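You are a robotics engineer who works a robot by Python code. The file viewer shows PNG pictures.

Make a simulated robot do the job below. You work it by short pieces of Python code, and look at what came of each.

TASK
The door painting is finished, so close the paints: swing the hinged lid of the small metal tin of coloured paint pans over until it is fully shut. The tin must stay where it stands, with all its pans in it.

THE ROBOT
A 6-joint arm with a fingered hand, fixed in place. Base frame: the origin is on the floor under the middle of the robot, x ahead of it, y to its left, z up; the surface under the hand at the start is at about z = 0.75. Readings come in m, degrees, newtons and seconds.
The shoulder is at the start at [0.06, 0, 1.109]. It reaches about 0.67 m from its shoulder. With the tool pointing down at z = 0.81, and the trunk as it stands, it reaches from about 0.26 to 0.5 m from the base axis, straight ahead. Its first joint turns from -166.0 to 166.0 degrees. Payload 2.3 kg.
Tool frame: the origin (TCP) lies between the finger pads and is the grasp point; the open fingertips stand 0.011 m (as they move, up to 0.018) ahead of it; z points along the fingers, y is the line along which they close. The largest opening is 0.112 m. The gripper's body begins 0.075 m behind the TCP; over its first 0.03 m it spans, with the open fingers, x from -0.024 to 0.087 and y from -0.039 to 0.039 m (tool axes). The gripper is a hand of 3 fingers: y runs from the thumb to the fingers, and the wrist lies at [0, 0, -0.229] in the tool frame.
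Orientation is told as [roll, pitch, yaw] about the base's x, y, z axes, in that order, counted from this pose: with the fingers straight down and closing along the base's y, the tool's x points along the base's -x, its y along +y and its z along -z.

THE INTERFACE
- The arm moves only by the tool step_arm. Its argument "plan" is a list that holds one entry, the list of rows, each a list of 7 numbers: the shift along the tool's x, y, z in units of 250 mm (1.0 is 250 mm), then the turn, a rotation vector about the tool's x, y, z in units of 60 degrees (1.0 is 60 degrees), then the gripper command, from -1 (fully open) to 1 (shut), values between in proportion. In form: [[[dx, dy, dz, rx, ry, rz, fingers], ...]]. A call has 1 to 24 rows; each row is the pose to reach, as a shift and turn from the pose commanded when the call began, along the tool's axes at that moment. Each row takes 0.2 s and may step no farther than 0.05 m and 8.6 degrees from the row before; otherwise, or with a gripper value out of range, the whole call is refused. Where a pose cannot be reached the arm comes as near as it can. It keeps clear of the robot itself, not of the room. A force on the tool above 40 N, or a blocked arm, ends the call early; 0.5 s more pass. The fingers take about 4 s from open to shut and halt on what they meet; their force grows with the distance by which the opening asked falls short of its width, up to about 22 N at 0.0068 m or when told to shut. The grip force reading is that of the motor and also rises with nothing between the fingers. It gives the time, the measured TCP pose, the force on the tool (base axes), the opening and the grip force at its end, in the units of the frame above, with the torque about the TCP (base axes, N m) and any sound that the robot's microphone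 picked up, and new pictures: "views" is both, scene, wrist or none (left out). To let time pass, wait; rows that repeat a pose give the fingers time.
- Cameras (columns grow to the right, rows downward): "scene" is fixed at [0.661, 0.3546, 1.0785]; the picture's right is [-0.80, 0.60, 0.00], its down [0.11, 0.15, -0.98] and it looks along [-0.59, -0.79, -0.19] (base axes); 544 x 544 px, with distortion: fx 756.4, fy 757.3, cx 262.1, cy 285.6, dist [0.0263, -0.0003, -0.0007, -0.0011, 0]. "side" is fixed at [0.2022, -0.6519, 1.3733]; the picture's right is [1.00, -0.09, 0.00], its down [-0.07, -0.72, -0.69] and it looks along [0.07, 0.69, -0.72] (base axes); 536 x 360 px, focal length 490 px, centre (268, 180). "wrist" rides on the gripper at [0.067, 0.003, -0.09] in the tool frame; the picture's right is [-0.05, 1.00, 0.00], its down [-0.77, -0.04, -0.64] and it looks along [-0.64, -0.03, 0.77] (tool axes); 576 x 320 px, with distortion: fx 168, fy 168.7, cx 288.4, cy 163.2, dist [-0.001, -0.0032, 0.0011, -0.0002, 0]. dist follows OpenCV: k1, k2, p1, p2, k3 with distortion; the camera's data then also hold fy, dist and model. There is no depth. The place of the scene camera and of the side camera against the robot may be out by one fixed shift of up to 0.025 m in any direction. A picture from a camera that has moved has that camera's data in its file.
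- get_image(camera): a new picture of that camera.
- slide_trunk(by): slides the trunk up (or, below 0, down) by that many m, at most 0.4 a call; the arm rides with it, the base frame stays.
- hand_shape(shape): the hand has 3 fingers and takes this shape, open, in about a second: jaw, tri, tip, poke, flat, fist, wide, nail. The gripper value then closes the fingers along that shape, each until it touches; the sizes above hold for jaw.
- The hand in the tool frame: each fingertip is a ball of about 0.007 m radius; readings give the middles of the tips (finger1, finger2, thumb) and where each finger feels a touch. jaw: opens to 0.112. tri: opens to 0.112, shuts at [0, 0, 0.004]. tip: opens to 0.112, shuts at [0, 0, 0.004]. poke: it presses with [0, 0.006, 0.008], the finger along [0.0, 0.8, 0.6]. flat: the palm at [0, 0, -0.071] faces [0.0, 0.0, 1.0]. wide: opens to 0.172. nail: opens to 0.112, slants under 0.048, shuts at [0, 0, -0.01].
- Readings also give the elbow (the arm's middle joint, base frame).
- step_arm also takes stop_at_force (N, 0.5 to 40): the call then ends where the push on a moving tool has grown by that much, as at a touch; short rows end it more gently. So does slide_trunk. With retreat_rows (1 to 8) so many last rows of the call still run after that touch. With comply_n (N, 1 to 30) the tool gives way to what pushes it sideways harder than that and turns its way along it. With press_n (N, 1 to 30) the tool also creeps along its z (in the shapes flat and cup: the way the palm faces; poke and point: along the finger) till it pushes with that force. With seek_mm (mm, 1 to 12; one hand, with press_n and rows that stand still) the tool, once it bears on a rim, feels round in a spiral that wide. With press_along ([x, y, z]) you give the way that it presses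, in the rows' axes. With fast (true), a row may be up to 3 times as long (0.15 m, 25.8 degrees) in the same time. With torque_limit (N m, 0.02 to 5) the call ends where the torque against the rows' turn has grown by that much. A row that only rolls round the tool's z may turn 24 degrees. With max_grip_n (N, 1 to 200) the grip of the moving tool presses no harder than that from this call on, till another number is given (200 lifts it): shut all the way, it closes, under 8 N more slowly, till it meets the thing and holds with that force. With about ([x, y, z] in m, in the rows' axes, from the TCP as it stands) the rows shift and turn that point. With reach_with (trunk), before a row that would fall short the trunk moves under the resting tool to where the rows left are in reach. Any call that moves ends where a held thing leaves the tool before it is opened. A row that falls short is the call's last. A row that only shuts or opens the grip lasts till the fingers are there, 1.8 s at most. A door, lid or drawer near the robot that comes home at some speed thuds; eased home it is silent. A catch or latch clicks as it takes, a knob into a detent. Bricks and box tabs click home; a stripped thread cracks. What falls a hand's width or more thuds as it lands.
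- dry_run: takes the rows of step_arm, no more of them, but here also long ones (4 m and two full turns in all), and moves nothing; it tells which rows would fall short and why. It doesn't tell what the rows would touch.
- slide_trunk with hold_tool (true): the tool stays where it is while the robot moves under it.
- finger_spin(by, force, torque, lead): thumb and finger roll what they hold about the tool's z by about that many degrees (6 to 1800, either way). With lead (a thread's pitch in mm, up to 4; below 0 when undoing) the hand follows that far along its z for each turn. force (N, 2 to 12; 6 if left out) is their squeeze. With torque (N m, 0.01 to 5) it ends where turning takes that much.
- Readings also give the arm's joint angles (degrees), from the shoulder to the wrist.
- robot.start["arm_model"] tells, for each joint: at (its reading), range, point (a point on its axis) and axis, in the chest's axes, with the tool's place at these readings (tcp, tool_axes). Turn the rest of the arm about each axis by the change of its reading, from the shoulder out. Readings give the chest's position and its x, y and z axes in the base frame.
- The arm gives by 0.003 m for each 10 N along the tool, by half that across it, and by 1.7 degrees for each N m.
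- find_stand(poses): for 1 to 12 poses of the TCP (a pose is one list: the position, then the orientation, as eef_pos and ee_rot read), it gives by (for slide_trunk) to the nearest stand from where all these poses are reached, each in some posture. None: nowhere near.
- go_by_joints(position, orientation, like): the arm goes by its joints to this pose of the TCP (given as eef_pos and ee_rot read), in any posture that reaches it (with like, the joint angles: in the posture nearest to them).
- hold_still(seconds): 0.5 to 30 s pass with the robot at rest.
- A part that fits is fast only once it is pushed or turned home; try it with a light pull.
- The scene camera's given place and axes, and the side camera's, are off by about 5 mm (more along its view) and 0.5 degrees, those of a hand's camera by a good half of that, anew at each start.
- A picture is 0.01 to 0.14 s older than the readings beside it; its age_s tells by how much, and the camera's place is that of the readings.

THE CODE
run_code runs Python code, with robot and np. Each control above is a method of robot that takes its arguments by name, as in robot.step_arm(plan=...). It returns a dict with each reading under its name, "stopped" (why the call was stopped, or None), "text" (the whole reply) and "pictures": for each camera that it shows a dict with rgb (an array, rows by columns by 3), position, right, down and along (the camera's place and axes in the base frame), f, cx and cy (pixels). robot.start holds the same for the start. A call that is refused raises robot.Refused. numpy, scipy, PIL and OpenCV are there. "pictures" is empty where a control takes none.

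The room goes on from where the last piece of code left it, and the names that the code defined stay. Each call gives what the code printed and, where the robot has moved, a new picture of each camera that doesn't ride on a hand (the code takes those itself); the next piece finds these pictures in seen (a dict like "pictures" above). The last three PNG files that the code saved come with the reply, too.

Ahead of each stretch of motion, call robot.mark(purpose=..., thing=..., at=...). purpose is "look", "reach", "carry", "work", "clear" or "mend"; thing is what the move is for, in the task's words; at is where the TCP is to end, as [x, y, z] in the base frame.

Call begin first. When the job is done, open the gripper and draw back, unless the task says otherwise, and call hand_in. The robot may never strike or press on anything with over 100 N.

Request:
begin()

```text
The code runs in /workdir/runs/start0.
time_s: 0.0
eef_pos: [0.3353, -0.0393, 1.0129]
ee_rot: [0.0, 0.0, 0.0]
ft_force: [-0.5, -0.5, -0.4]
wrist_torque: [0.0, 0.01, -0.01]
finger_gap: 0.1122
grip_force: 0.0
shape: jaw
fingertips: [[0.0096, 0.0622, 0.0046], [-0.0103, 0.0627, 0.0053], [-0.0006, -0.0634, 0.0043]]
joint angles: [8.3, 13.3, 0.0, 107.2, -19.3, 69.9, -117.6]
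elbow: [0.1406, -0.0117, 1.3227]
trunk travel left (down, up): [-0.464, 0.126]
chest position: [-0.0003, 0.0021, 1.1086]
chest axes: [[1.0, 0.0002, 0.0006], [-0.0002, 1.0, -0.001], [-0.0006, 0.001, 1.0]]
at 0 s; pictures: scene, side
```

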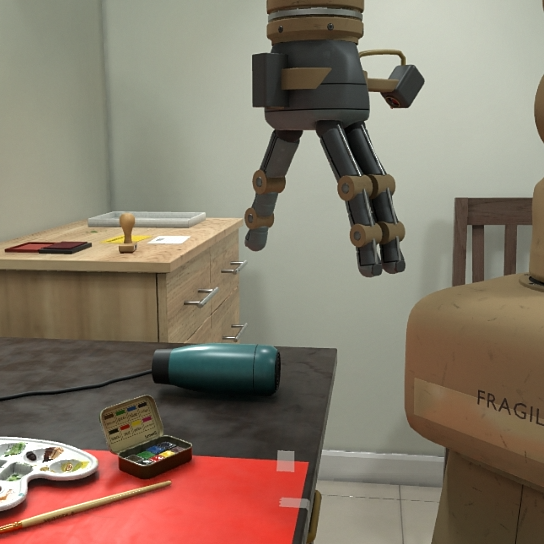

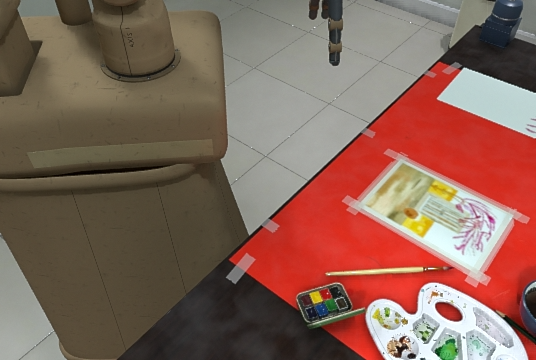

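```python
from PIL import Image
import cv2
print(robot.start.keys())
for k,v in robot.start.items():
    if k not in('pictures','text'): print(k,v)
P={}
for c in ['scene','side','wrist']:
    r=robot.get_image(camera=c)
    P[c]=r['pictures'][c]
    print(c,{k:v for k,v in P[c].items() if k!='rgb'})
def crop(p,box,s,name):
    im=Image.fromarray(p['rgb']).crop(box)
    im=im.resize((im.width*s,im.height*s),Image.BICUBIC); im.save(name)
crop(P['scene'],(85,380,215,495),8,'a.png')
crop(P['side'],(280,265,380,345),10,'b.png')
crop(P['wrist'],(0,0,576,320),2,'c.png')
```

```text
dict_keys(['stopped', 'text', 'time_s', 'eef_pos', 'ee_rot', 'ft_force', 'wrist_torque', 'finger_gap', 'grip_force', 'shape', 'fingertips', 'joint angles', 'elbow', 'trunk travel left (down, up)', 'chest position', 'chest axes', 'pictures', 'arm_model'])
stopped None
time_s 0.0
eef_pos [0.3353, -0.0393, 1.0129]
ee_rot [0.0, 0.0, 0.0]
ft_force [-0.5, -0.5, -0.4]
wrist_torque [0.0, 0.01, -0.01]
finger_gap 0.1122
grip_force 0.0
shape jaw
fingertips [[0.0096, 0.0622, 0.0046], [-0.0103, 0.0627, 0.0053], [-0.0006, -0.0634, 0.0043]]
joint angles [8.3, 13.3, 0.0, 107.2, -19.3, 69.9, -117.6]
elbow [0.1406, -0.0117, 1.3227]
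trunk travel left (down, up) [-0.464, 0.126]
chest position [-0.0003, 0.0021, 1.1086]
chest axes [[1.0, 0.0002, 0.0006], [-0.0002, 1.0, -0.001], [-0.0006, 0.001, 1.0]]
arm_model {'at': [8.33, 13.32, 0.0, 107.23, -19.25, 69.86, -117.6], 'range': [[-164.0, 164.0], [-84.0, 118.0], [0.0, 0.0], [2.0, 147.0], [-164.0, 164.0], [-164.0, 164.0], [-172.0, 172.0]], 'point': [[0.0605, -0.001, -0.1412], [0.0606, -0.0011, 0.0001], [0.0763, -0.0035, 0.0669], [0.1418, -0.0132, 0.2157], [0.2145, -0.0238, 0.2072], [0.3368, -0.0417, 0.1341], [0.3368, -0.0416, 0.0641]], 'axis': [[-0.0006, 0.001, -1.0], [0.1449, 0.9894, 0.0009], [0.0, 0.0, 0.0], [0.1449, 0.9894, 0.0009], [0.8518, -0.1242, -0.509], [0.4007, 0.768, -0.4996], [-0.0005, 0.001, -1.0]], 'slides': [False, False, False, False, False, False, False], 'tcp': [0.3367, -0.0415, -0.0947], 'tool_axes': [[-1.0, -0.0003, 0.0005], [-0.0003, 1.0, 0.001], [-0.0005, 0.001, -1.0]]}
scene {'position': array([0.661 , 0.3546, 1.0785]), 'right': array([-0.8002,  0.5998,  0.    ]), 'down': array([ 0.1138,  0.1519, -0.9818]), 'along': array([-0.5889, -0.7856, -0.1898]), 'f': 756.4, 'cx': 262.1, 'cy': 285.6, 'fy': 757.3, 'dist': array([ 0.0263, -0.0003, -0.0007, -0.0011,  0.    ]), 'model': 'radial', 'age_s': 0.061}
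side {'position': array([ 0.2022, -0.6519,  1.3733]), 'right': array([ 0.9955, -0.0949,  0.    ]), 'down': array([-0.0685, -0.7187, -0.692 ]), 'along': array([ 0.0657,  0.6888, -0.7219]), 'f': 490.5, 'cx': 268.0, 'cy': 180.0, 'age_s': 0.048}
wrist {'position': array([ 0.2689, -0.0353,  1.1037]), 'right': array([ 4.650e-02,  9.989e-01, -1.000e-04]), 'down': array([ 0.77  , -0.0357,  0.6371]), 'along': array([ 0.6364, -0.0297, -0.7708]), 'f': 168.0, 'cx': 288.4, 'cy': 163.2, 'fy': 168.7, 'dist': array([-0.001 , -0.0032,  0.0011, -0.0002,  0.    ]), 'model': 'radial', 'age_s': 0.029}
at 0 s; pictures: a.png, b.png, c.png
```

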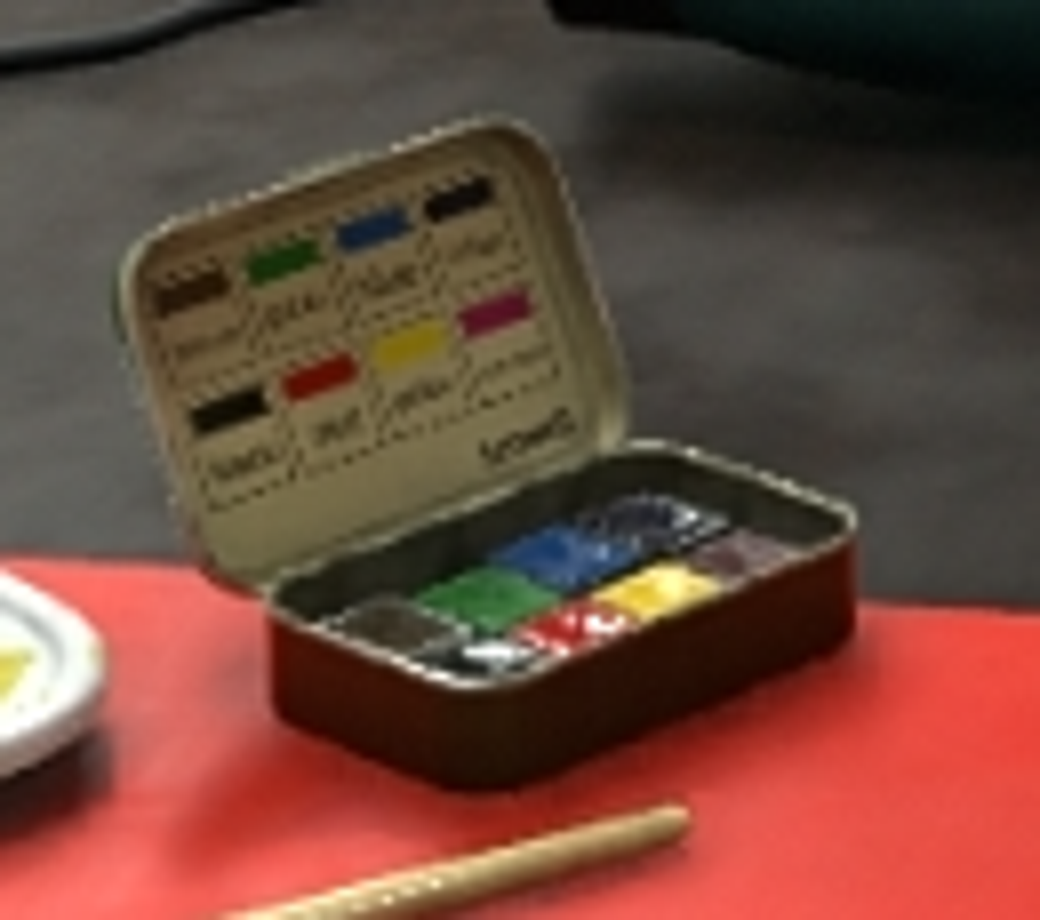

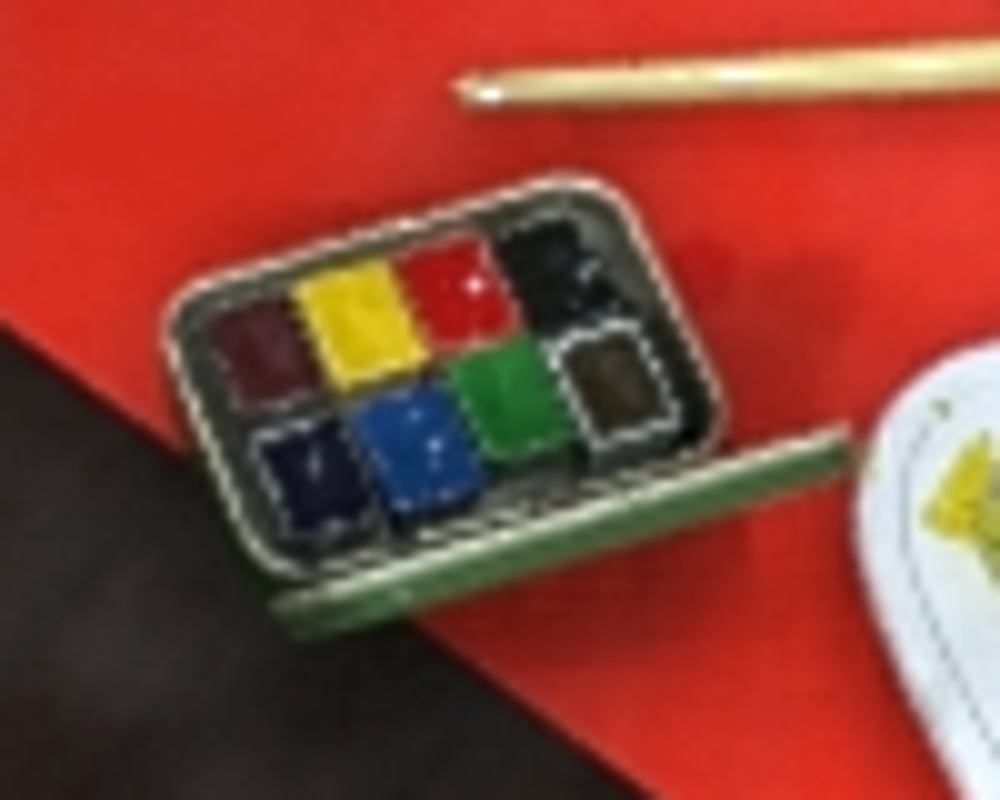

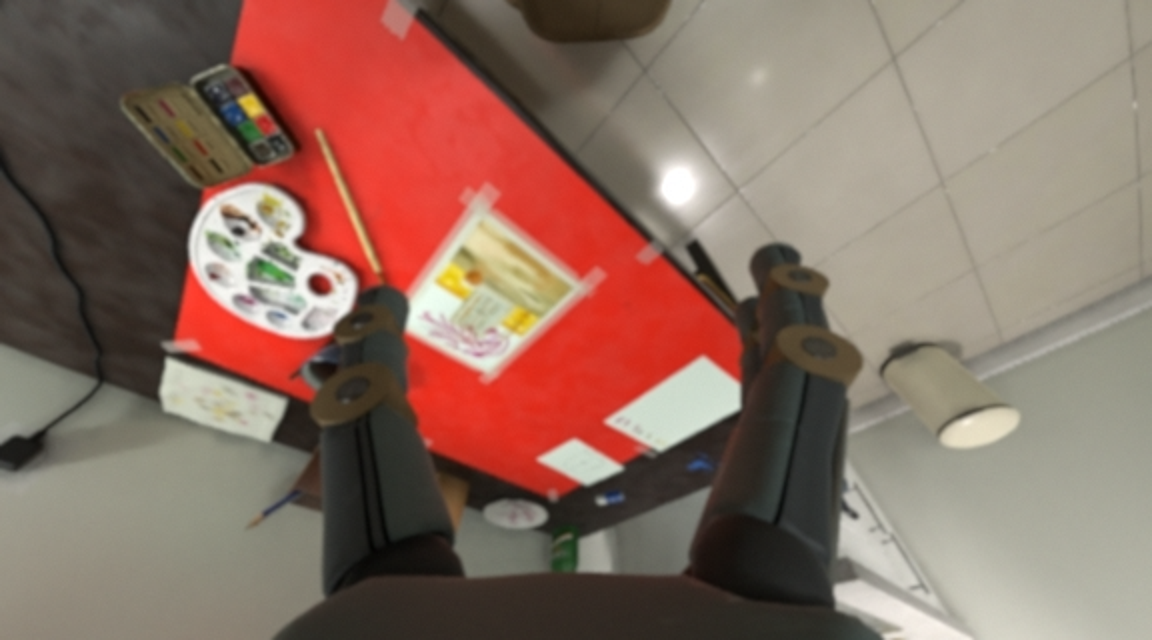

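```python
from scipy.spatial.transform import Rotation as Rot
from scipy.optimize import least_squares
from PIL import ImageDraw
R0=np.diag([-1.,1,-1])
def Rof(rpy): return Rot.from_euler('xyz',rpy,degrees=True).as_matrix()@R0
def rpyof(R): return Rot.from_matrix(R@R0.T).as_euler('xyz',degrees=True)
def K(p): return np.array([[p['f'],0,p['cx']],[0,p.get('fy',p['f']),p['cy']],[0,0,1]])
def Rc(p): return np.array([p['right'],p['down'],p['along']])
def proj(p,X,sh=np.zeros(3),rv=np.zeros(3)):
    X=np.atleast_2d(X).astype(float)
    Y=(X-p['position']-sh)@Rot.from_rotvec(rv).as_matrix()@Rc(p).T
    uv,_=cv2.projectPoints(Y,np.zeros(3),np.zeros(3),K(p),np.array(p.get('dist',np.zeros(5)),float))
    return uv[:,0,:]
def ray(p,uv):
    n=cv2.undistortPoints(np.array([[uv]],float),K(p),np.array(p.get('dist',np.zeros(5)),float))[0,0]
    d=np.array([n[0],n[1],1])@Rc(p); return d/np.linalg.norm(d)
def onz(p,uv,z,sh=np.zeros(3)):
    d=ray(p,uv);o=p['position']+sh; return o+d*(z-o[2])/d[2]
def tri(obs):
    A=np.zeros((3,3));b=np.zeros(3)
    for p,uv in obs:
        d=ray(p,uv);M=np.eye(3)-np.outer(d,d);A+=M;b+=M@p['position']
    X=np.linalg.solve(A,b)
    return X.round(4),[ (proj(p,X)[0]-uv).round(1) for p,uv in obs]
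s=robot.start
tips=np.array(s['eef_pos'])+np.array(s['fingertips'])@Rof(s['ee_rot']).T
print(tips)
for c in P: print(c,proj(P[c],tips))
S=lambda x,y:(85+x/8-.5,380+y/8-.5)
D=lambda x,y:(280+x/10-.5,265+y/10-.5)
W=lambda x,y:(x/2-.5,y/2-.5)
for n,a,b,c in [('brush',S(688,820),D(455,90),W(318,130)),('yellow',S(660,590),D(362,322),W(251,105)),('green',S(490,598),D(510,400),W(249,131)),('blue',S(565,555),D(420,445),W(233,113))]:
    print(n,tri([(P['scene'],a),(P['side'],b)]),tri([(P['scene'],a),(P['side'],b),(P['wrist'],c)]),onz(P['wrist'],c,0.76))
crop(P['scene'],(220,150,420,300),5,'a.png')
crop(P['side'],(290,0,370,80),10,'b.png')
crop(P['wrist'],(50,20,180,110),8,'c.png')
```

```text
[[ 0.3257  0.0229  1.0083]
 [ 0.3456  0.0234  1.0076]
 [ 0.3359 -0.1027  1.0086]]
scene [[373.41075701 254.05492197]
 [350.57175993 258.23468307]
 [243.12108131 234.78169176]]
side [[307.23530741  19.5715038 ]
 [320.24579476  19.21782137]
 [329.07531815  65.74024075]]
wrist [[382.85843556 133.42429758]
 [374.59936614 157.31873227]
 [196.9866278  153.83132871]]
brush (array([ 0.3216, -0.2543,  0.7489]), [array([-4.3,  0.8]), array([-2.7, -1. ])]) (array([ 0.3172, -0.2636,  0.7539]), [array([-5.2, -8.5]), array([-4.3,  2.8]), array([6.9, 1.8])]) [ 0.31292625 -0.27062109  0.76      ]
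yellow (array([ 0.3003, -0.2972,  0.7584]), [array([-3.7,  0.6]), array([-2.5, -1. ])]) (array([ 0.2957, -0.3053,  0.7635]), [array([-3.7, -7.5]), array([-4.6,  2.5]), array([7.6, 2.8])]) [ 0.29118821 -0.31874273  0.76      ]
green (array([ 0.3185, -0.3107,  0.7574]), [array([-4.3,  0.6]), array([-3. , -1.1])]) (array([ 0.3139, -0.3191,  0.763 ]), [array([-4.4, -8.2]), array([-4.8,  2.6]), array([7.7, 2.1])]) [ 0.31021934 -0.33344946  0.76      ]
blue (array([ 0.3046, -0.3163,  0.7577]), [array([-4.4,  0.7]), array([-3.1, -1.2])]) (array([ 0.3001, -0.3243,  0.7632]), [array([-4.4, -7.6]), array([-5.1,  2.3]), array([7.8, 2.4])]) [ 0.29596134 -0.33849919  0.76      ]
at 0 s; pictures: a.png, b.png, c.png
```

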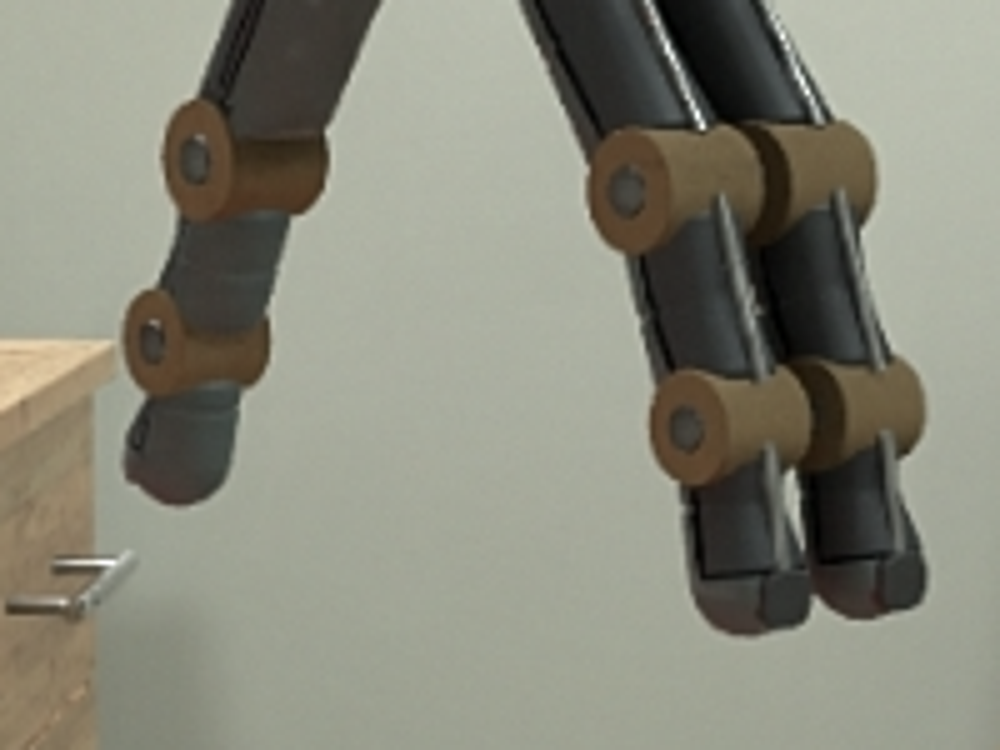

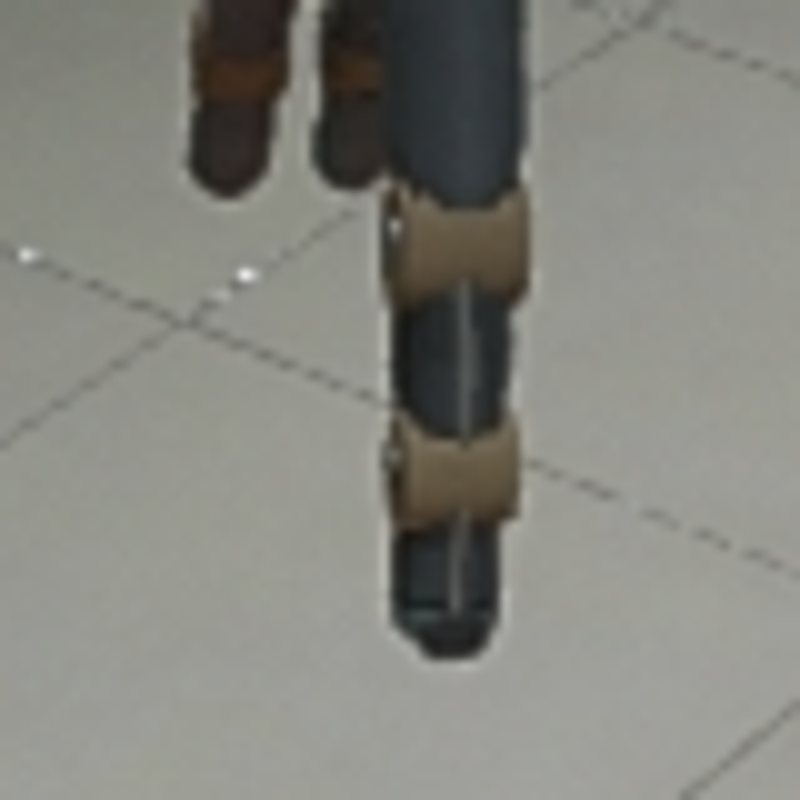

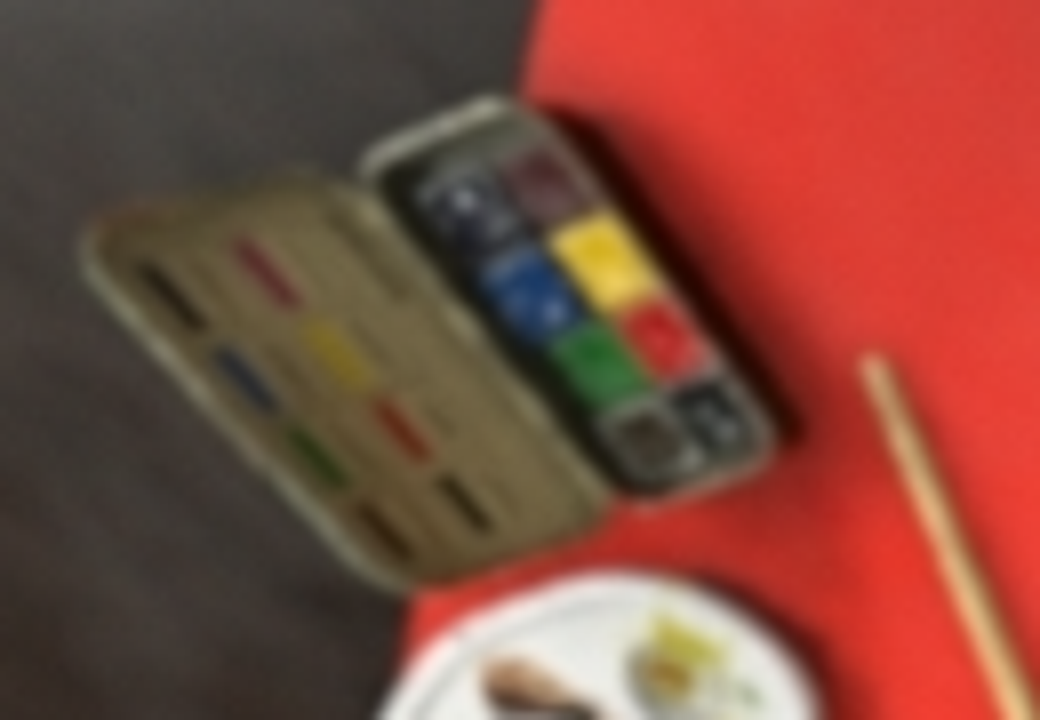

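```python
W8=lambda x,y:(50+x/8-.5,20+y/8-.5)
S5=lambda x,y:(220+x/5-.5,150+y/5-.5)
D5=lambda x,y:(290+x/10-.5,y/10-.5)
known=[('scene',tips[0],S5(863,565)),('scene',tips[1],S5(750,578)),('scene',tips[2],S5(182,455)),
       ('side',tips[0],D5(229,155)),('side',tips[1],D5(353,150)),('side',tips[2],D5(445,598))]
pts={'brush':dict(scene=S(684,820),side=D(460,90),wrist=W8(872,360)),
'yellow':dict(scene=S(660,590),side=D(362,322),wrist=W8(603,260)),
'green':dict(scene=S(490,598),side=D(510,400),wrist=W8(598,365)),
'blue':dict(scene=S(565,555),side=D(420,445),wrist=W8(533,296)),
'brown':dict(scene=S(395,625),side=D(615,385),wrist=W8(648,440)),
'lred':dict(scene=S(320,377),wrist=W8(402,430)),
'lmag':dict(scene=S(496,314),wrist=W8(268,272)),
'lbrown':dict(scene=S(192,292),wrist=W8(385,532)),
'lind':dict(scene=S(460,200),wrist=W8(172,297)),
'lblack':dict(scene=S(228,410),wrist=W8(465,503)),
'tape1':dict(scene=(285.5,461),side=(240.5,268)),
'tape2':dict(side=(368,133),wrist=W(650,253)),
'tape3':dict(side=(353,204),wrist=W(481,200)),
'tape4':dict(side=(396,157),wrist=W(590,282)),
'paper':dict(side=(436.5,97),wrist=W(703,355)),
'paper2':dict(side=(477,278),wrist=W(490,373)),
}
names=list(pts)
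cams=['scene','side','wrist']
def unpack(x):
    sh={c:x[3+6*i:6+6*i]+(x[:3] if c!='wrist' else 0) for i,c in enumerate(cams)}
    rv={c:x[6+6*i:9+6*i] for i,c in enumerate(cams)}
    return sh,rv,x[21:].reshape(-1,3)
def res(x):
    sh,rv,X=unpack(x);r=list(x[:3]/0.015)
    for i,c in enumerate(cams):
        k=0.55 if c=='wrist' else 1
        r+=list(x[3+6*i:6+6*i]/(0.004*k))+list(x[6+6*i:9+6*i]/(np.radians(.4)*k))
    for c,Xk,uv in known: r+=list((proj(P[c],Xk,sh[c],rv[c])[0]-uv)/1.0)
    for n,Xi in zip(names,X):
        for c,uv in pts[n].items(): r+=list((proj(P[c],Xi,sh[c],rv[c])[0]-uv)/(1.5 if n[:2] in('ta','pa') else .8))
    zs=[X[i,2] for i,n in enumerate(names) if n[:2] in('ta','pa')]
    r+=list((zs-np.mean(zs))/0.001)
    return np.array(r)
x0=np.r_[np.zeros(21),np.concatenate([tri([(P[c],uv) for c,uv in pts[n].items()])[0] for n in names])]
o=least_squares(res,x0,x_scale=0.01,loss='soft_l1')
SH,RV,X=unpack(o.x)
np.set_printoptions(precision=4,suppress=True,linewidth=150)
print(o.cost,SH,{c:np.degrees(v) for c,v in RV.items()})
for n,Xi in zip(names,X):print(n,Xi)
print(o.fun.round(1))
```

```text
52.89944571767717 {'scene': array([-0.004 , -0.0176,  0.0015]), 'side': array([-0.0085, -0.018 ,  0.0024]), 'wrist': array([ 0.0012,  0.0003, -0.0015])} {'scene': array([-0.1318, -0.0381,  0.2096]), 'side': array([0.0009, 0.0885, 0.1273]), 'wrist': array([ 0.0749, -0.0412,  0.0392])}
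brush [ 0.3156 -0.2743  0.751 ]
yellow [ 0.2936 -0.3171  0.7604]
green [ 0.312  -0.3306  0.7596]
blue [ 0.2981 -0.3362  0.7599]
brown [ 0.3269 -0.3292  0.76  ]
lred [ 0.3189 -0.3638  0.7809]
lmag [ 0.2892 -0.3701  0.7809]
lbrown [ 0.3353 -0.3669  0.7957]
lind [ 0.2908 -0.3769  0.7958]
lblack [ 0.3338 -0.3604  0.781 ]
tape1 [ 0.1899 -0.2505  0.7471]
tape2 [0.4555 0.04   0.7468]
tape3 [ 0.3867 -0.1404  0.747 ]
tape4 [ 0.4916 -0.0312  0.7468]
paper [0.6254 0.136  0.747 ]
paper2 [ 0.5434 -0.2956  0.7466]
[ -0.4  -1.2   0.1   0.5  -0.1  -0.1  -0.3  -0.1   0.5  -0.6  -0.1   0.1   0.    0.2   0.3   0.5   0.1  -0.7   0.3  -0.2   0.2   0.4  -1.   -0.2
   0.9  -0.3   0.2  -0.1  -0.1   0.2   0.    0.1   0.1   0.   -0.2  -0.1   0.2   0.3   0.    0.8  -0.    0.2   0.3  -0.1   0.8  -0.   -0.2  -0.1
   0.2   0.4   0.   -0.3  -0.1  -0.3  -0.    0.1  -0.1  -0.6   0.2  -0.4  -0.3  -0.2  -0.3   0.    0.   -0.    0.1   0.1   0.1  -0.1   0.2  -0.1
  -0.1   0.1  -0.1  -0.   -0.    0.   -0.    0.    0.   -0.    0.    0.    0.3  -0.1   0.2   0.1  -0.3  -0.2  -0.1   0.    0.3   0.3  -0.1   0.1
  -0.5  -0.4  -0.1   0.    0.6   0.5   0.1   0.7  -1.9 -31.8 -16.9   0.2  -0.1   0.1  -0.1   0.1  -0.3]
at 0 s; pictures: none, as the robot has not moved
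```

```python
pts.pop('paper');names=list(pts)
x0=np.r_[np.zeros(21),np.concatenate([tri([(P[c],uv) for c,uv in pts[n].items()])[0] for n in names])]
o=least_squares(res,x0,x_scale=0.01,loss='soft_l1')
SH,RV,X=unpack(o.x)
print(o.cost,SH,{c:np.degrees(v) for c,v in RV.items()})
for n,Xi in zip(names,X):print(n,Xi)
def pj(c,X,p=None): return proj(p or P[c],X,SH[c],RV[c])
def rr(L,Wd,r,n=14):
    out=[]
    for (sx,sy,a0) in [(1,1,0),(-1,1,90),(-1,-1,180),(1,-1,270)]:
        a=np.radians(a0+np.linspace(0,90,n))
        out.append(np.c_[sx*(L/2-r)+r*np.cos(a),sy*(Wd/2-r)+r*np.sin(a)])
    out=np.concatenate(out);return np.r_[out,out[:1]]
def model(q):
    hx,hy,hz,yaw,L,Wd,r,ang,zb,dep,off=q
    u=np.array([np.cos(yaw),np.sin(yaw),0]);v=np.array([-np.sin(yaw),np.cos(yaw),0]);w=np.array([0,0,1.])
    H=np.array([hx,hy,hz]);c=rr(L,Wd,r)
    rim=H+np.outer(c[:,0],u)+np.outer(c[:,1]+Wd/2+.001,v)
    bot=rim.copy();bot[:,2]=zb
    c2=rr(L+.0015,Wd+.0015,r+.0007)
    e=v*np.cos(ang)+w*np.sin(ang);n=-v*np.sin(ang)+w*np.cos(ang)
    lid=H-w*off+np.outer(c2[:,0],u)+np.outer(c2[:,1]+Wd/2+.001,e)
    return dict(rim=rim,bot=bot,lid=lid,top=lid+n*dep)
def dpoly(poly,pt):
    a=poly[:-1];b=poly[1:];d=b-a
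    t=np.clip(((pt-a)*d).sum(1)/((d*d).sum(1)+1e-12),0,1)
    return np.linalg.norm(a+d*t[:,None]-pt,axis=1).min()
E=[('scene','rim',[S(*p) for p in [(272,598),(300,626),(360,653),(420,678),(470,688),(520,678),(650,625),(780,570),(835,545),(853,520),(825,497),(760,473),(690,450),(640,443),(590,457),(500,493),(340,558)]]),
('scene','bot',[S(*p) for p in [(290,725),(360,755),(430,783),(480,793),(530,783),(650,730),(800,660),(850,632)]]),
('scene','lid',[S(*p) for p in [(128,270),(150,233),(200,210),(300,180),(400,145),(490,120),(535,138),(565,195),(600,310),(625,400),(140,370),(175,480),(205,555)]]),
('side','rim',[D(*p) for p in [(170,330),(200,288),(300,255),(400,227),(500,195),(570,182),(620,200),(665,285),(715,390),(190,410),(230,500),(275,565)]]),
('side','lid',[D(*p) for p in [(300,597),(400,565),(500,535),(600,503),(700,470),(800,440),(845,432)]]),
('side','top',[D(*p) for p in [(310,640),(400,618),(500,587),(600,553),(700,518),(800,485)]]),
('wrist','rim',[W8(*p) for p in [(370,160),(430,125),(490,103),(770,440),(720,480),(650,500)]]),
('wrist','lid',[W8(*p) for p in [(85,255),(150,340),(250,450),(340,555),(400,585),(500,565)]])]
def res2(q):
    m=model(q);r=[]
    for c,k,ps in E:
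        poly=pj(c,m[k]); r+=[dpoly(poly,np.array(p)) for p in ps]
    return np.array(r)
q0=[.309,-.349,.765,.22,.072,.05,.009,np.radians(115),.747,.006,.002]
o2=least_squares(res2,q0,x_scale=[.01]*3+[.2]+[.01]*3+[.2]+[.01]*3,loss='soft_l1');q=o2.x
print(q,np.degrees(q[[3,7]]),o2.fun.round(1))
def overlay(c,box,s,name,p=None,m=None,extra=[]):
    p=p or P[c];m=m or model(q)
    im=Image.fromarray(p['rgb']).crop(box);im=im.resize((im.width*s,im.height*s),Image.BICUBIC);d=ImageDraw.Draw(im)
    for k,col in zip(m,['cyan','blue','magenta','yellow']):
        uv=(pj(c,m[k],p)+.5-box[:2])*s;d.line([tuple(x) for x in uv],fill=col,width=1)
    for e in extra:
        x,y=(pj(c,e,p)[0]+.5-box[:2])*s;d.ellipse([x-4,y-4,x+4,y+4],outline='lime')
    im.save(name)
overlay('scene',(85,380,215,495),8,'a.png');overlay('side',(280,265,380,345),10,'b.png');overlay('wrist',(50,20,180,110),8,'c.png')
```

```text
52.573714637507244 {'scene': array([-0.0042, -0.0176,  0.0015]), 'side': array([-0.0086, -0.0183,  0.0019]), 'wrist': array([ 0.0015,  0.0001, -0.0019])} {'scene': array([-0.1378, -0.0504,  0.2205]), 'side': array([0.0431, 0.0525, 0.1436]), 'wrist': array([ 0.0561, -0.0381,  0.0254])}
brush [ 0.3157 -0.2743  0.7511]
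yellow [ 0.2938 -0.3171  0.7604]
green [ 0.3121 -0.3305  0.7597]
blue [ 0.2983 -0.3361  0.76  ]
brown [ 0.327  -0.3291  0.7601]
lred [ 0.319  -0.3637  0.781 ]
lmag [ 0.2893 -0.37    0.781 ]
lbrown [ 0.3354 -0.3668  0.7958]
lind [ 0.2909 -0.3768  0.7958]
lblack [ 0.3339 -0.3603  0.7811]
tape1 [ 0.19   -0.2505  0.7471]
tape2 [0.4556 0.0399 0.7468]
tape3 [ 0.3868 -0.1404  0.747 ]
tape4 [ 0.4917 -0.0312  0.7468]
paper2 [ 0.5436 -0.2953  0.7466]
[ 0.3084 -0.3513  0.7634  0.224   0.0713  0.0474  0.0109  2.0199  0.7494  0.0054  0.0014] [ 12.8316 115.7343] [0.8 0.2 0.1 0.2 0.5 0.  0.  0.  0.1 0.  0.5 0.5 0.3 0.7 0.1 0.  0.3 0.  0.  0.2 0.4 0.2 0.1 0.4 0.4 0.2 0.1 0.1 0.3 0.1 0.  0.4 0.3 0.1 0.3 0.5 0.5
 0.7 0.4 0.3 0.1 0.2 0.  0.1 0.2 0.2 0.3 0.1 0.4 0.1 0.1 0.  0.1 0.  0.2 0.4 0.  0.  0.1 0.1 0.2 0.3 0.1 0.3 0.1 0.3 0.5 0.5 0.9 0.  0.1 0.1 0.9 0.2
 0.7]
at 0 s; pictures: a.png, b.png, c.png
```

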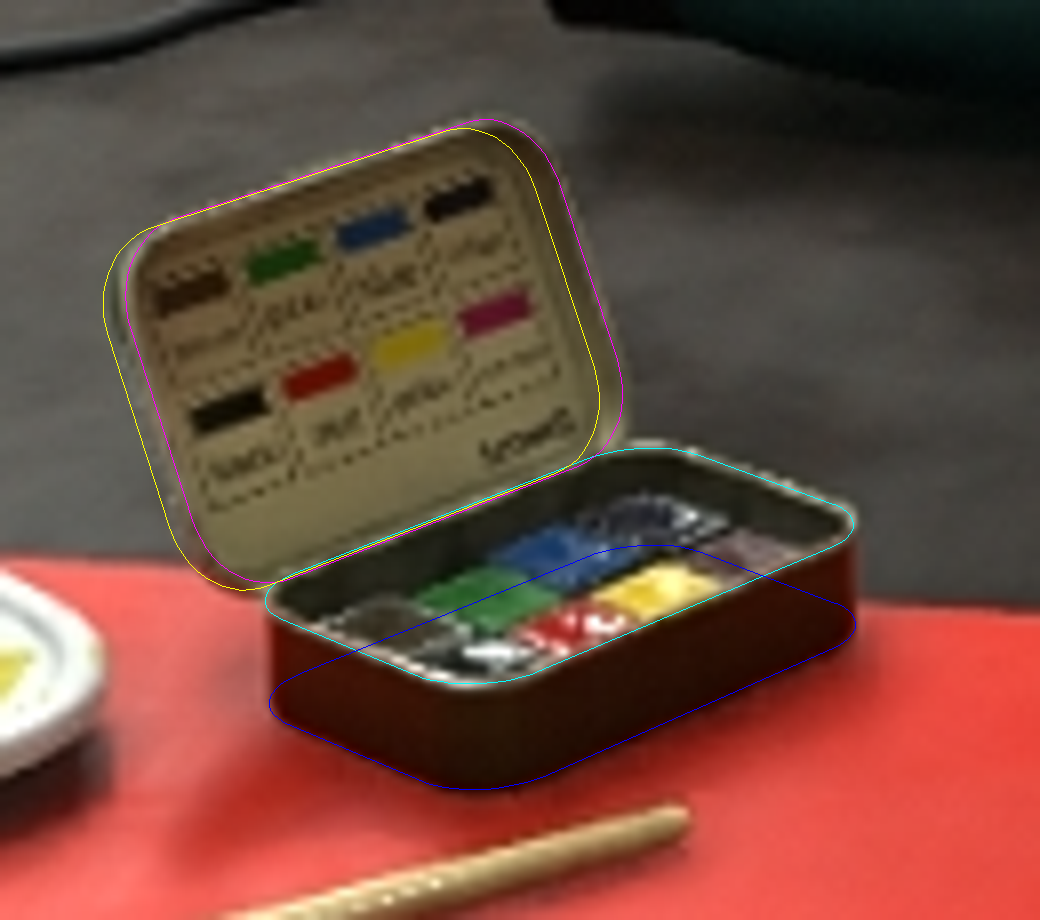

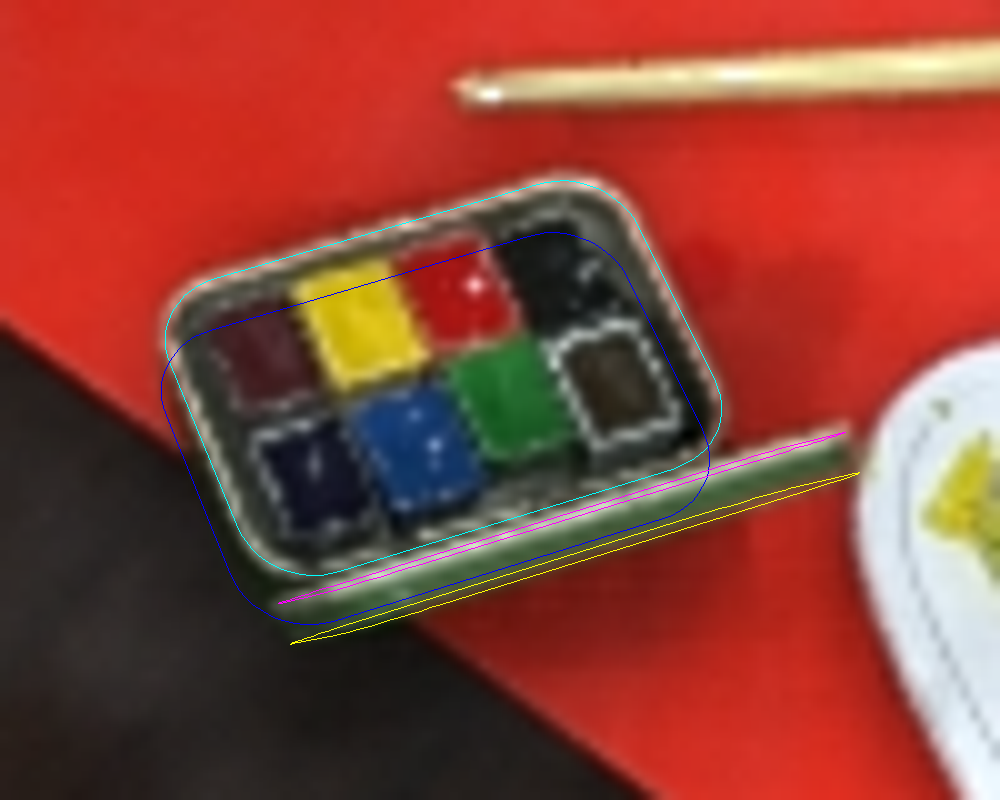

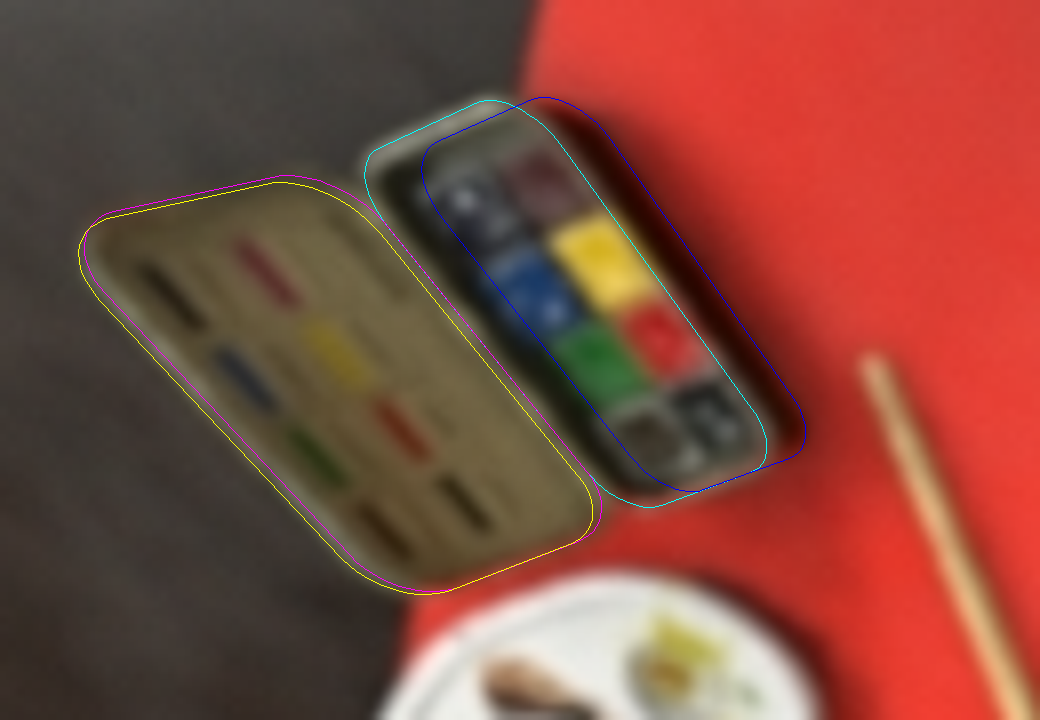

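```python
pts.pop('paper2');pts['paper']=dict(side=(436.5,97),wrist=W(703,355));names=list(pts)
x0=np.r_[np.zeros(21),np.concatenate([tri([(P[c],uv) for c,uv in pts[n].items()])[0] for n in names])]
o=least_squares(res,x0,x_scale=0.01,loss='soft_l1');SH,RV,X=unpack(o.x);print(o.cost,SH,X[-1])
o2=least_squares(res2,q,x_scale=[.01]*3+[.2]+[.01]*3+[.2]+[.01]*3,loss='soft_l1');q=o2.x;print(q,np.degrees(q[[3,7]]))
yaw=q[3];u=np.array([np.cos(yaw),np.sin(yaw),0]);v=np.array([-np.sin(yaw),np.cos(yaw),0]);w=np.array([0,0,1.])
H=q[:3]-w*q[10]
def Rtool(tilt): return Rot.from_rotvec(-u*np.radians(tilt)).as_matrix()@Rof([0,0,np.degrees(yaw)])
def arc(a,r,d):
    a=np.radians(a);return H+r*(v*np.cos(a)+w*np.sin(a))+d*(-v*np.sin(a)+w*np.cos(a))
cur=[np.array(s['eef_pos']),Rof(s['ee_rot'])]
def rows(poses,g=-1,base=None):
    p0,Rb=base or cur
    return [[float(x) for x in np.r_[Rb.T@(p-p0)/.25,np.degrees(Rot.from_matrix(Rb.T@R).as_rotvec())/60,g]] for p,R in poses]
for t in [10,15,18,22]:
    R=Rtool(t);print(t,R[:,2],rpyof(R))
    ps=[arc(116,.042,.026)+w*.05,arc(116,.042,.026),arc(90,.042,.013),arc(45,.042,.013),arc(0,.04,.01)]
    print(robot.dry_run(plan=[rows([(p-R@[0,0,.004],R) for p in ps])])['text'])
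print(ps)
```

```text
4.562628970835652 {'scene': array([-0.004 , -0.0178,  0.001 ]), 'side': array([-0.008 , -0.0182,  0.0016]), 'wrist': array([ 0.0008,  0.0005, -0.0012])} [0.6246 0.1355 0.7478]
[ 0.3079 -0.3512  0.7635  0.2238  0.0714  0.0474  0.0109  2.0215  0.7495  0.0053  0.0014] [ 12.8238 115.8257]
10 [ 0.0385 -0.1693 -0.9848] [-10.       0.      12.8238]
every row is in reach
fingertips at the last pose, as now bent (base frame): [[0.277, -0.256, 0.762], [0.296, -0.252, 0.762], [0.314, -0.374, 0.784]]
15 [ 0.0574 -0.2524 -0.9659] [-15.       0.      12.8238]
every row is in reach
fingertips at the last pose, as now bent (base frame): [[0.277, -0.257, 0.756], [0.296, -0.253, 0.756], [0.313, -0.373, 0.79]]
18 [ 0.0686 -0.3013 -0.9511] [-18.       0.      12.8238]
every row is in reach
fingertips at the last pose, as now bent (base frame): [[0.277, -0.258, 0.753], [0.297, -0.254, 0.753], [0.313, -0.372, 0.793]]
22 [ 0.0831 -0.3653 -0.9272] [-22.       0.      12.8238]
every row is in reach
fingertips at the last pose, as now bent (base frame): [[0.277, -0.26, 0.749], [0.297, -0.255, 0.749], [0.313, -0.37, 0.797]]
[array([ 0.3172, -0.3919,  0.8385]), array([ 0.3172, -0.3919,  0.7885]), array([ 0.3108, -0.3639,  0.8042]), array([ 0.3034, -0.3312,  0.801 ]), array([ 0.299 , -0.3122,  0.7722])]
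at 0 s; pictures: scene, side
```

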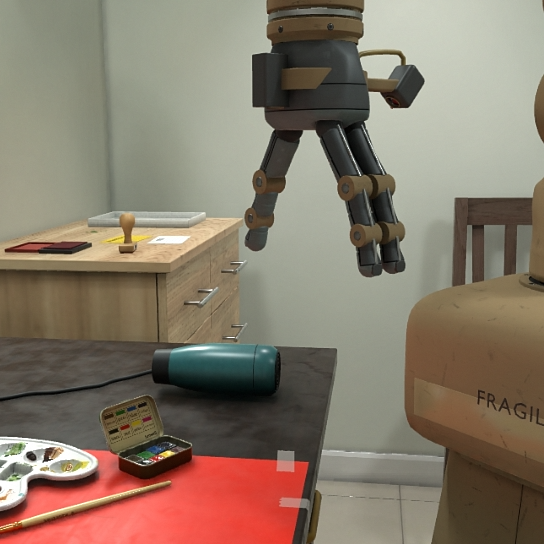

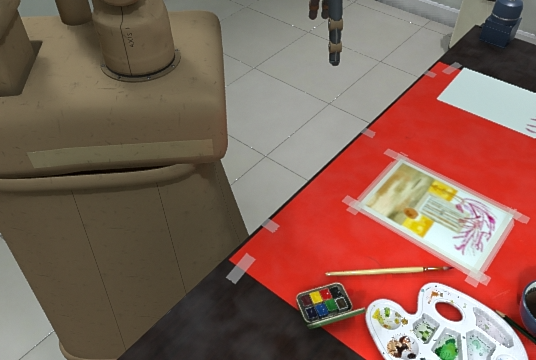

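```python
robot.mark(purpose="reach",thing="hinged lid of the paint tin",at=[float(x) for x in arc(116,.042,.024)+w*.004])
r=robot.hand_shape(shape="poke");print(r['text'])
p=robot.get_image(camera='scene')['pictures']['scene'];crop(p,(220,100,420,300),5,'a.png')
p=robot.get_image(camera='wrist')['pictures']['wrist'];crop(p,(0,0,576,320),2,'c.png')
```

```text
time_s: 1.6
eef_pos: [0.335, -0.0395, 1.0131]
ee_rot: [0.0, -0.1, 0.0]
ft_force: [-0.7, 0.2, -0.8]
wrist_torque: [0.02, 0.0, -0.01]
finger_gap: 0.0
grip_force: 0.0
shape: poke
fingertips: [[0.0097, 0.0126, -0.0161], [-0.0094, 0.0117, -0.0158], [0.0007, 0.0213, -0.0125]]
joint angles: [8.3, 13.2, 0.0, 107.3, -19.3, 69.8, -117.5]
elbow: [0.1392, -0.0139, 1.3254]
trunk travel left (down, up): [-0.464, 0.126]
chest position: [-0.0003, 0.0021, 1.1086]
chest axes: [[1.0, 0.0, 0.0006], [0.0, 1.0, -0.001], [-0.0006, 0.001, 1.0]]
at 2 s; pictures: scene, side, a.png, c.png
```

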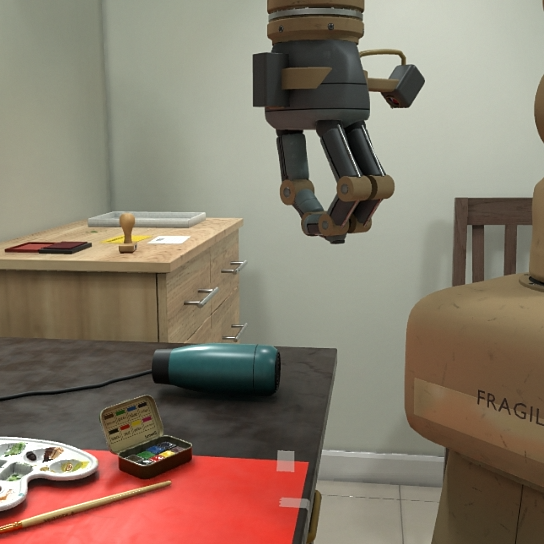

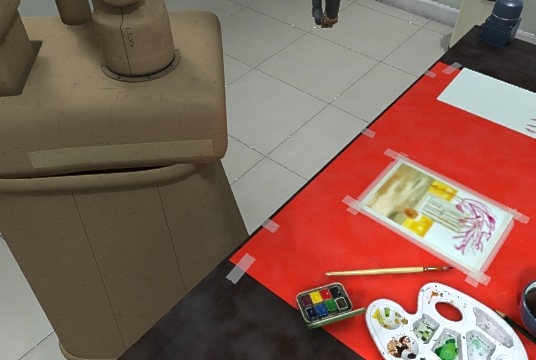

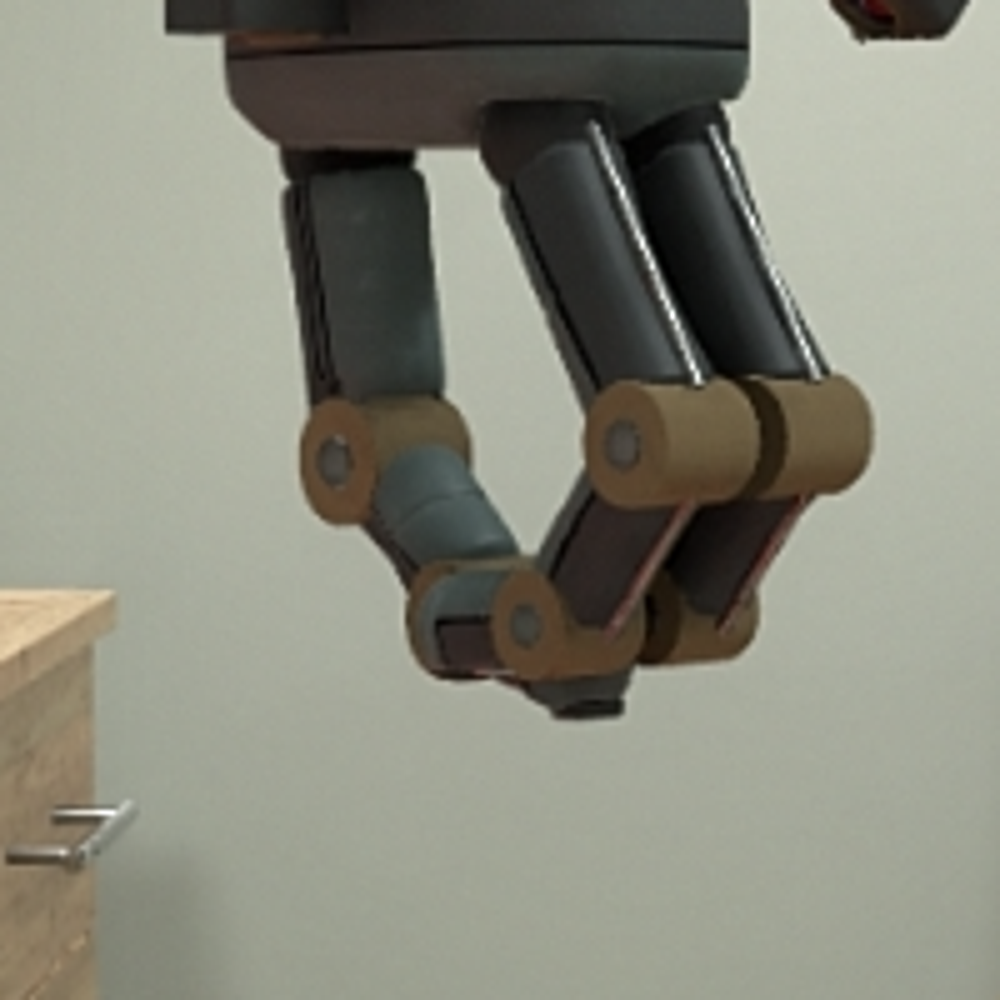

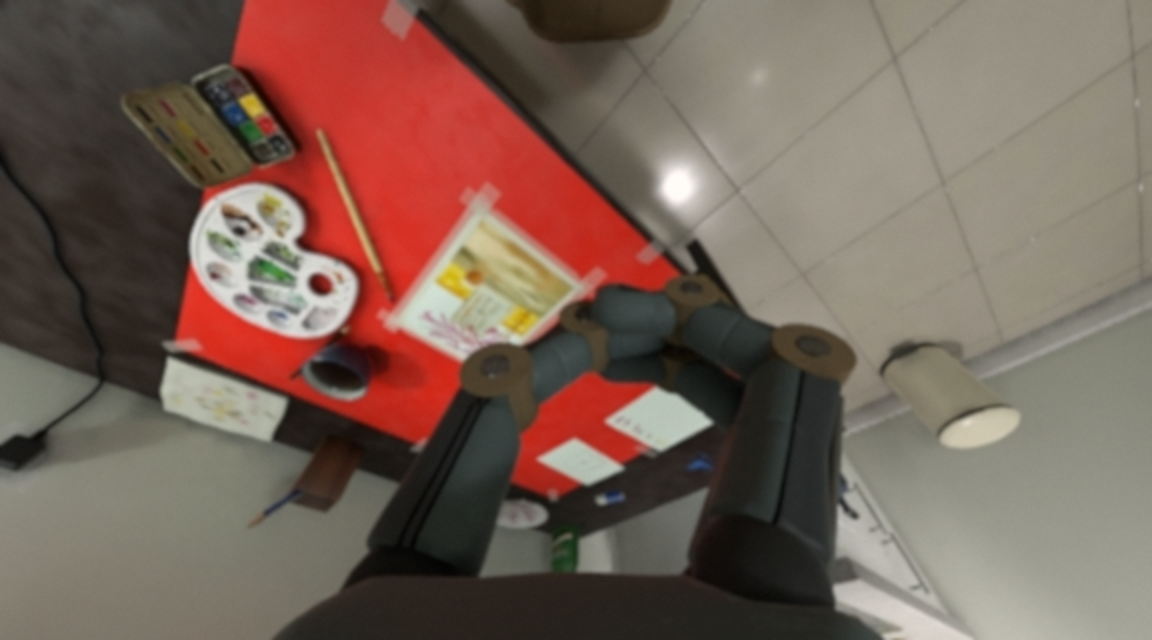

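```python
r=robot.get_image(camera='wrist');print(r['text'],r.keys())
pw=r['pictures']['wrist'];crop(pw,(220,110,440,230),5,'c.png')
print(robot.dry_run(plan=[[[0,0,0,0,0,0,-1]]])['text'])
p0=np.array([0.335,-0.0395,1.0131]);Rb=Rof([0,-.1,0])
def onplane(c,p,uv,xt,p0=p0,Rb=Rb):
    f=lambda yz: pj(c,p0+Rb@np.r_[xt,yz],p)[0]-uv
    return least_squares(f,[0,0],x_scale=.01).x
S6=lambda x,y:np.array((220+x/5-.5,100+y/5-.5))
for n,uv,xt in [('f2 dip',S6(525,622),-.018),('f2 pip',S6(622,442),-.019),('f2 tip',S6(462,622),-.01),('th tip',S6(580,665),0),('th nail',S6(590,712),0),('th pip',S6(333,461),-.009)]:
    print(n,onplane('scene',P['scene'],uv,xt))
for n,uv,xt in [('f1 dip',W(692,288),.018),('f1 pip',W(812,345),.019),('f1 tip',W(615,308),.01),('th dip',W(579,313),.008),('th pip',W(494,367),.009)]:
    print(n,onplane('wrist',pw,np.array(uv),xt))
```

```text
taken dict_keys(['stopped', 'text', 'taken', 'pictures'])
every row is in reach
fingertips at the last pose, as now bent (base frame): [[0.326, -0.028, 1.03], [0.346, -0.028, 1.03], [0.336, -0.019, 1.026]]
f2 dip [ 0.0312 -0.0169]
f2 pip [ 0.0488 -0.0394]
f2 tip [ 0.01   -0.0146]
th tip [ 0.0214 -0.0095]
th nail [ 0.0234 -0.0037]
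th pip [-0.0178 -0.0334]
f1 dip [ 0.0313 -0.0181]
f1 pip [ 0.0484 -0.0411]
f1 tip [ 0.0124 -0.0145]
th dip [ 0.0023 -0.0136]
th pip [-0.0177 -0.0346]
at 2 s; pictures: scene, side, c.png
```

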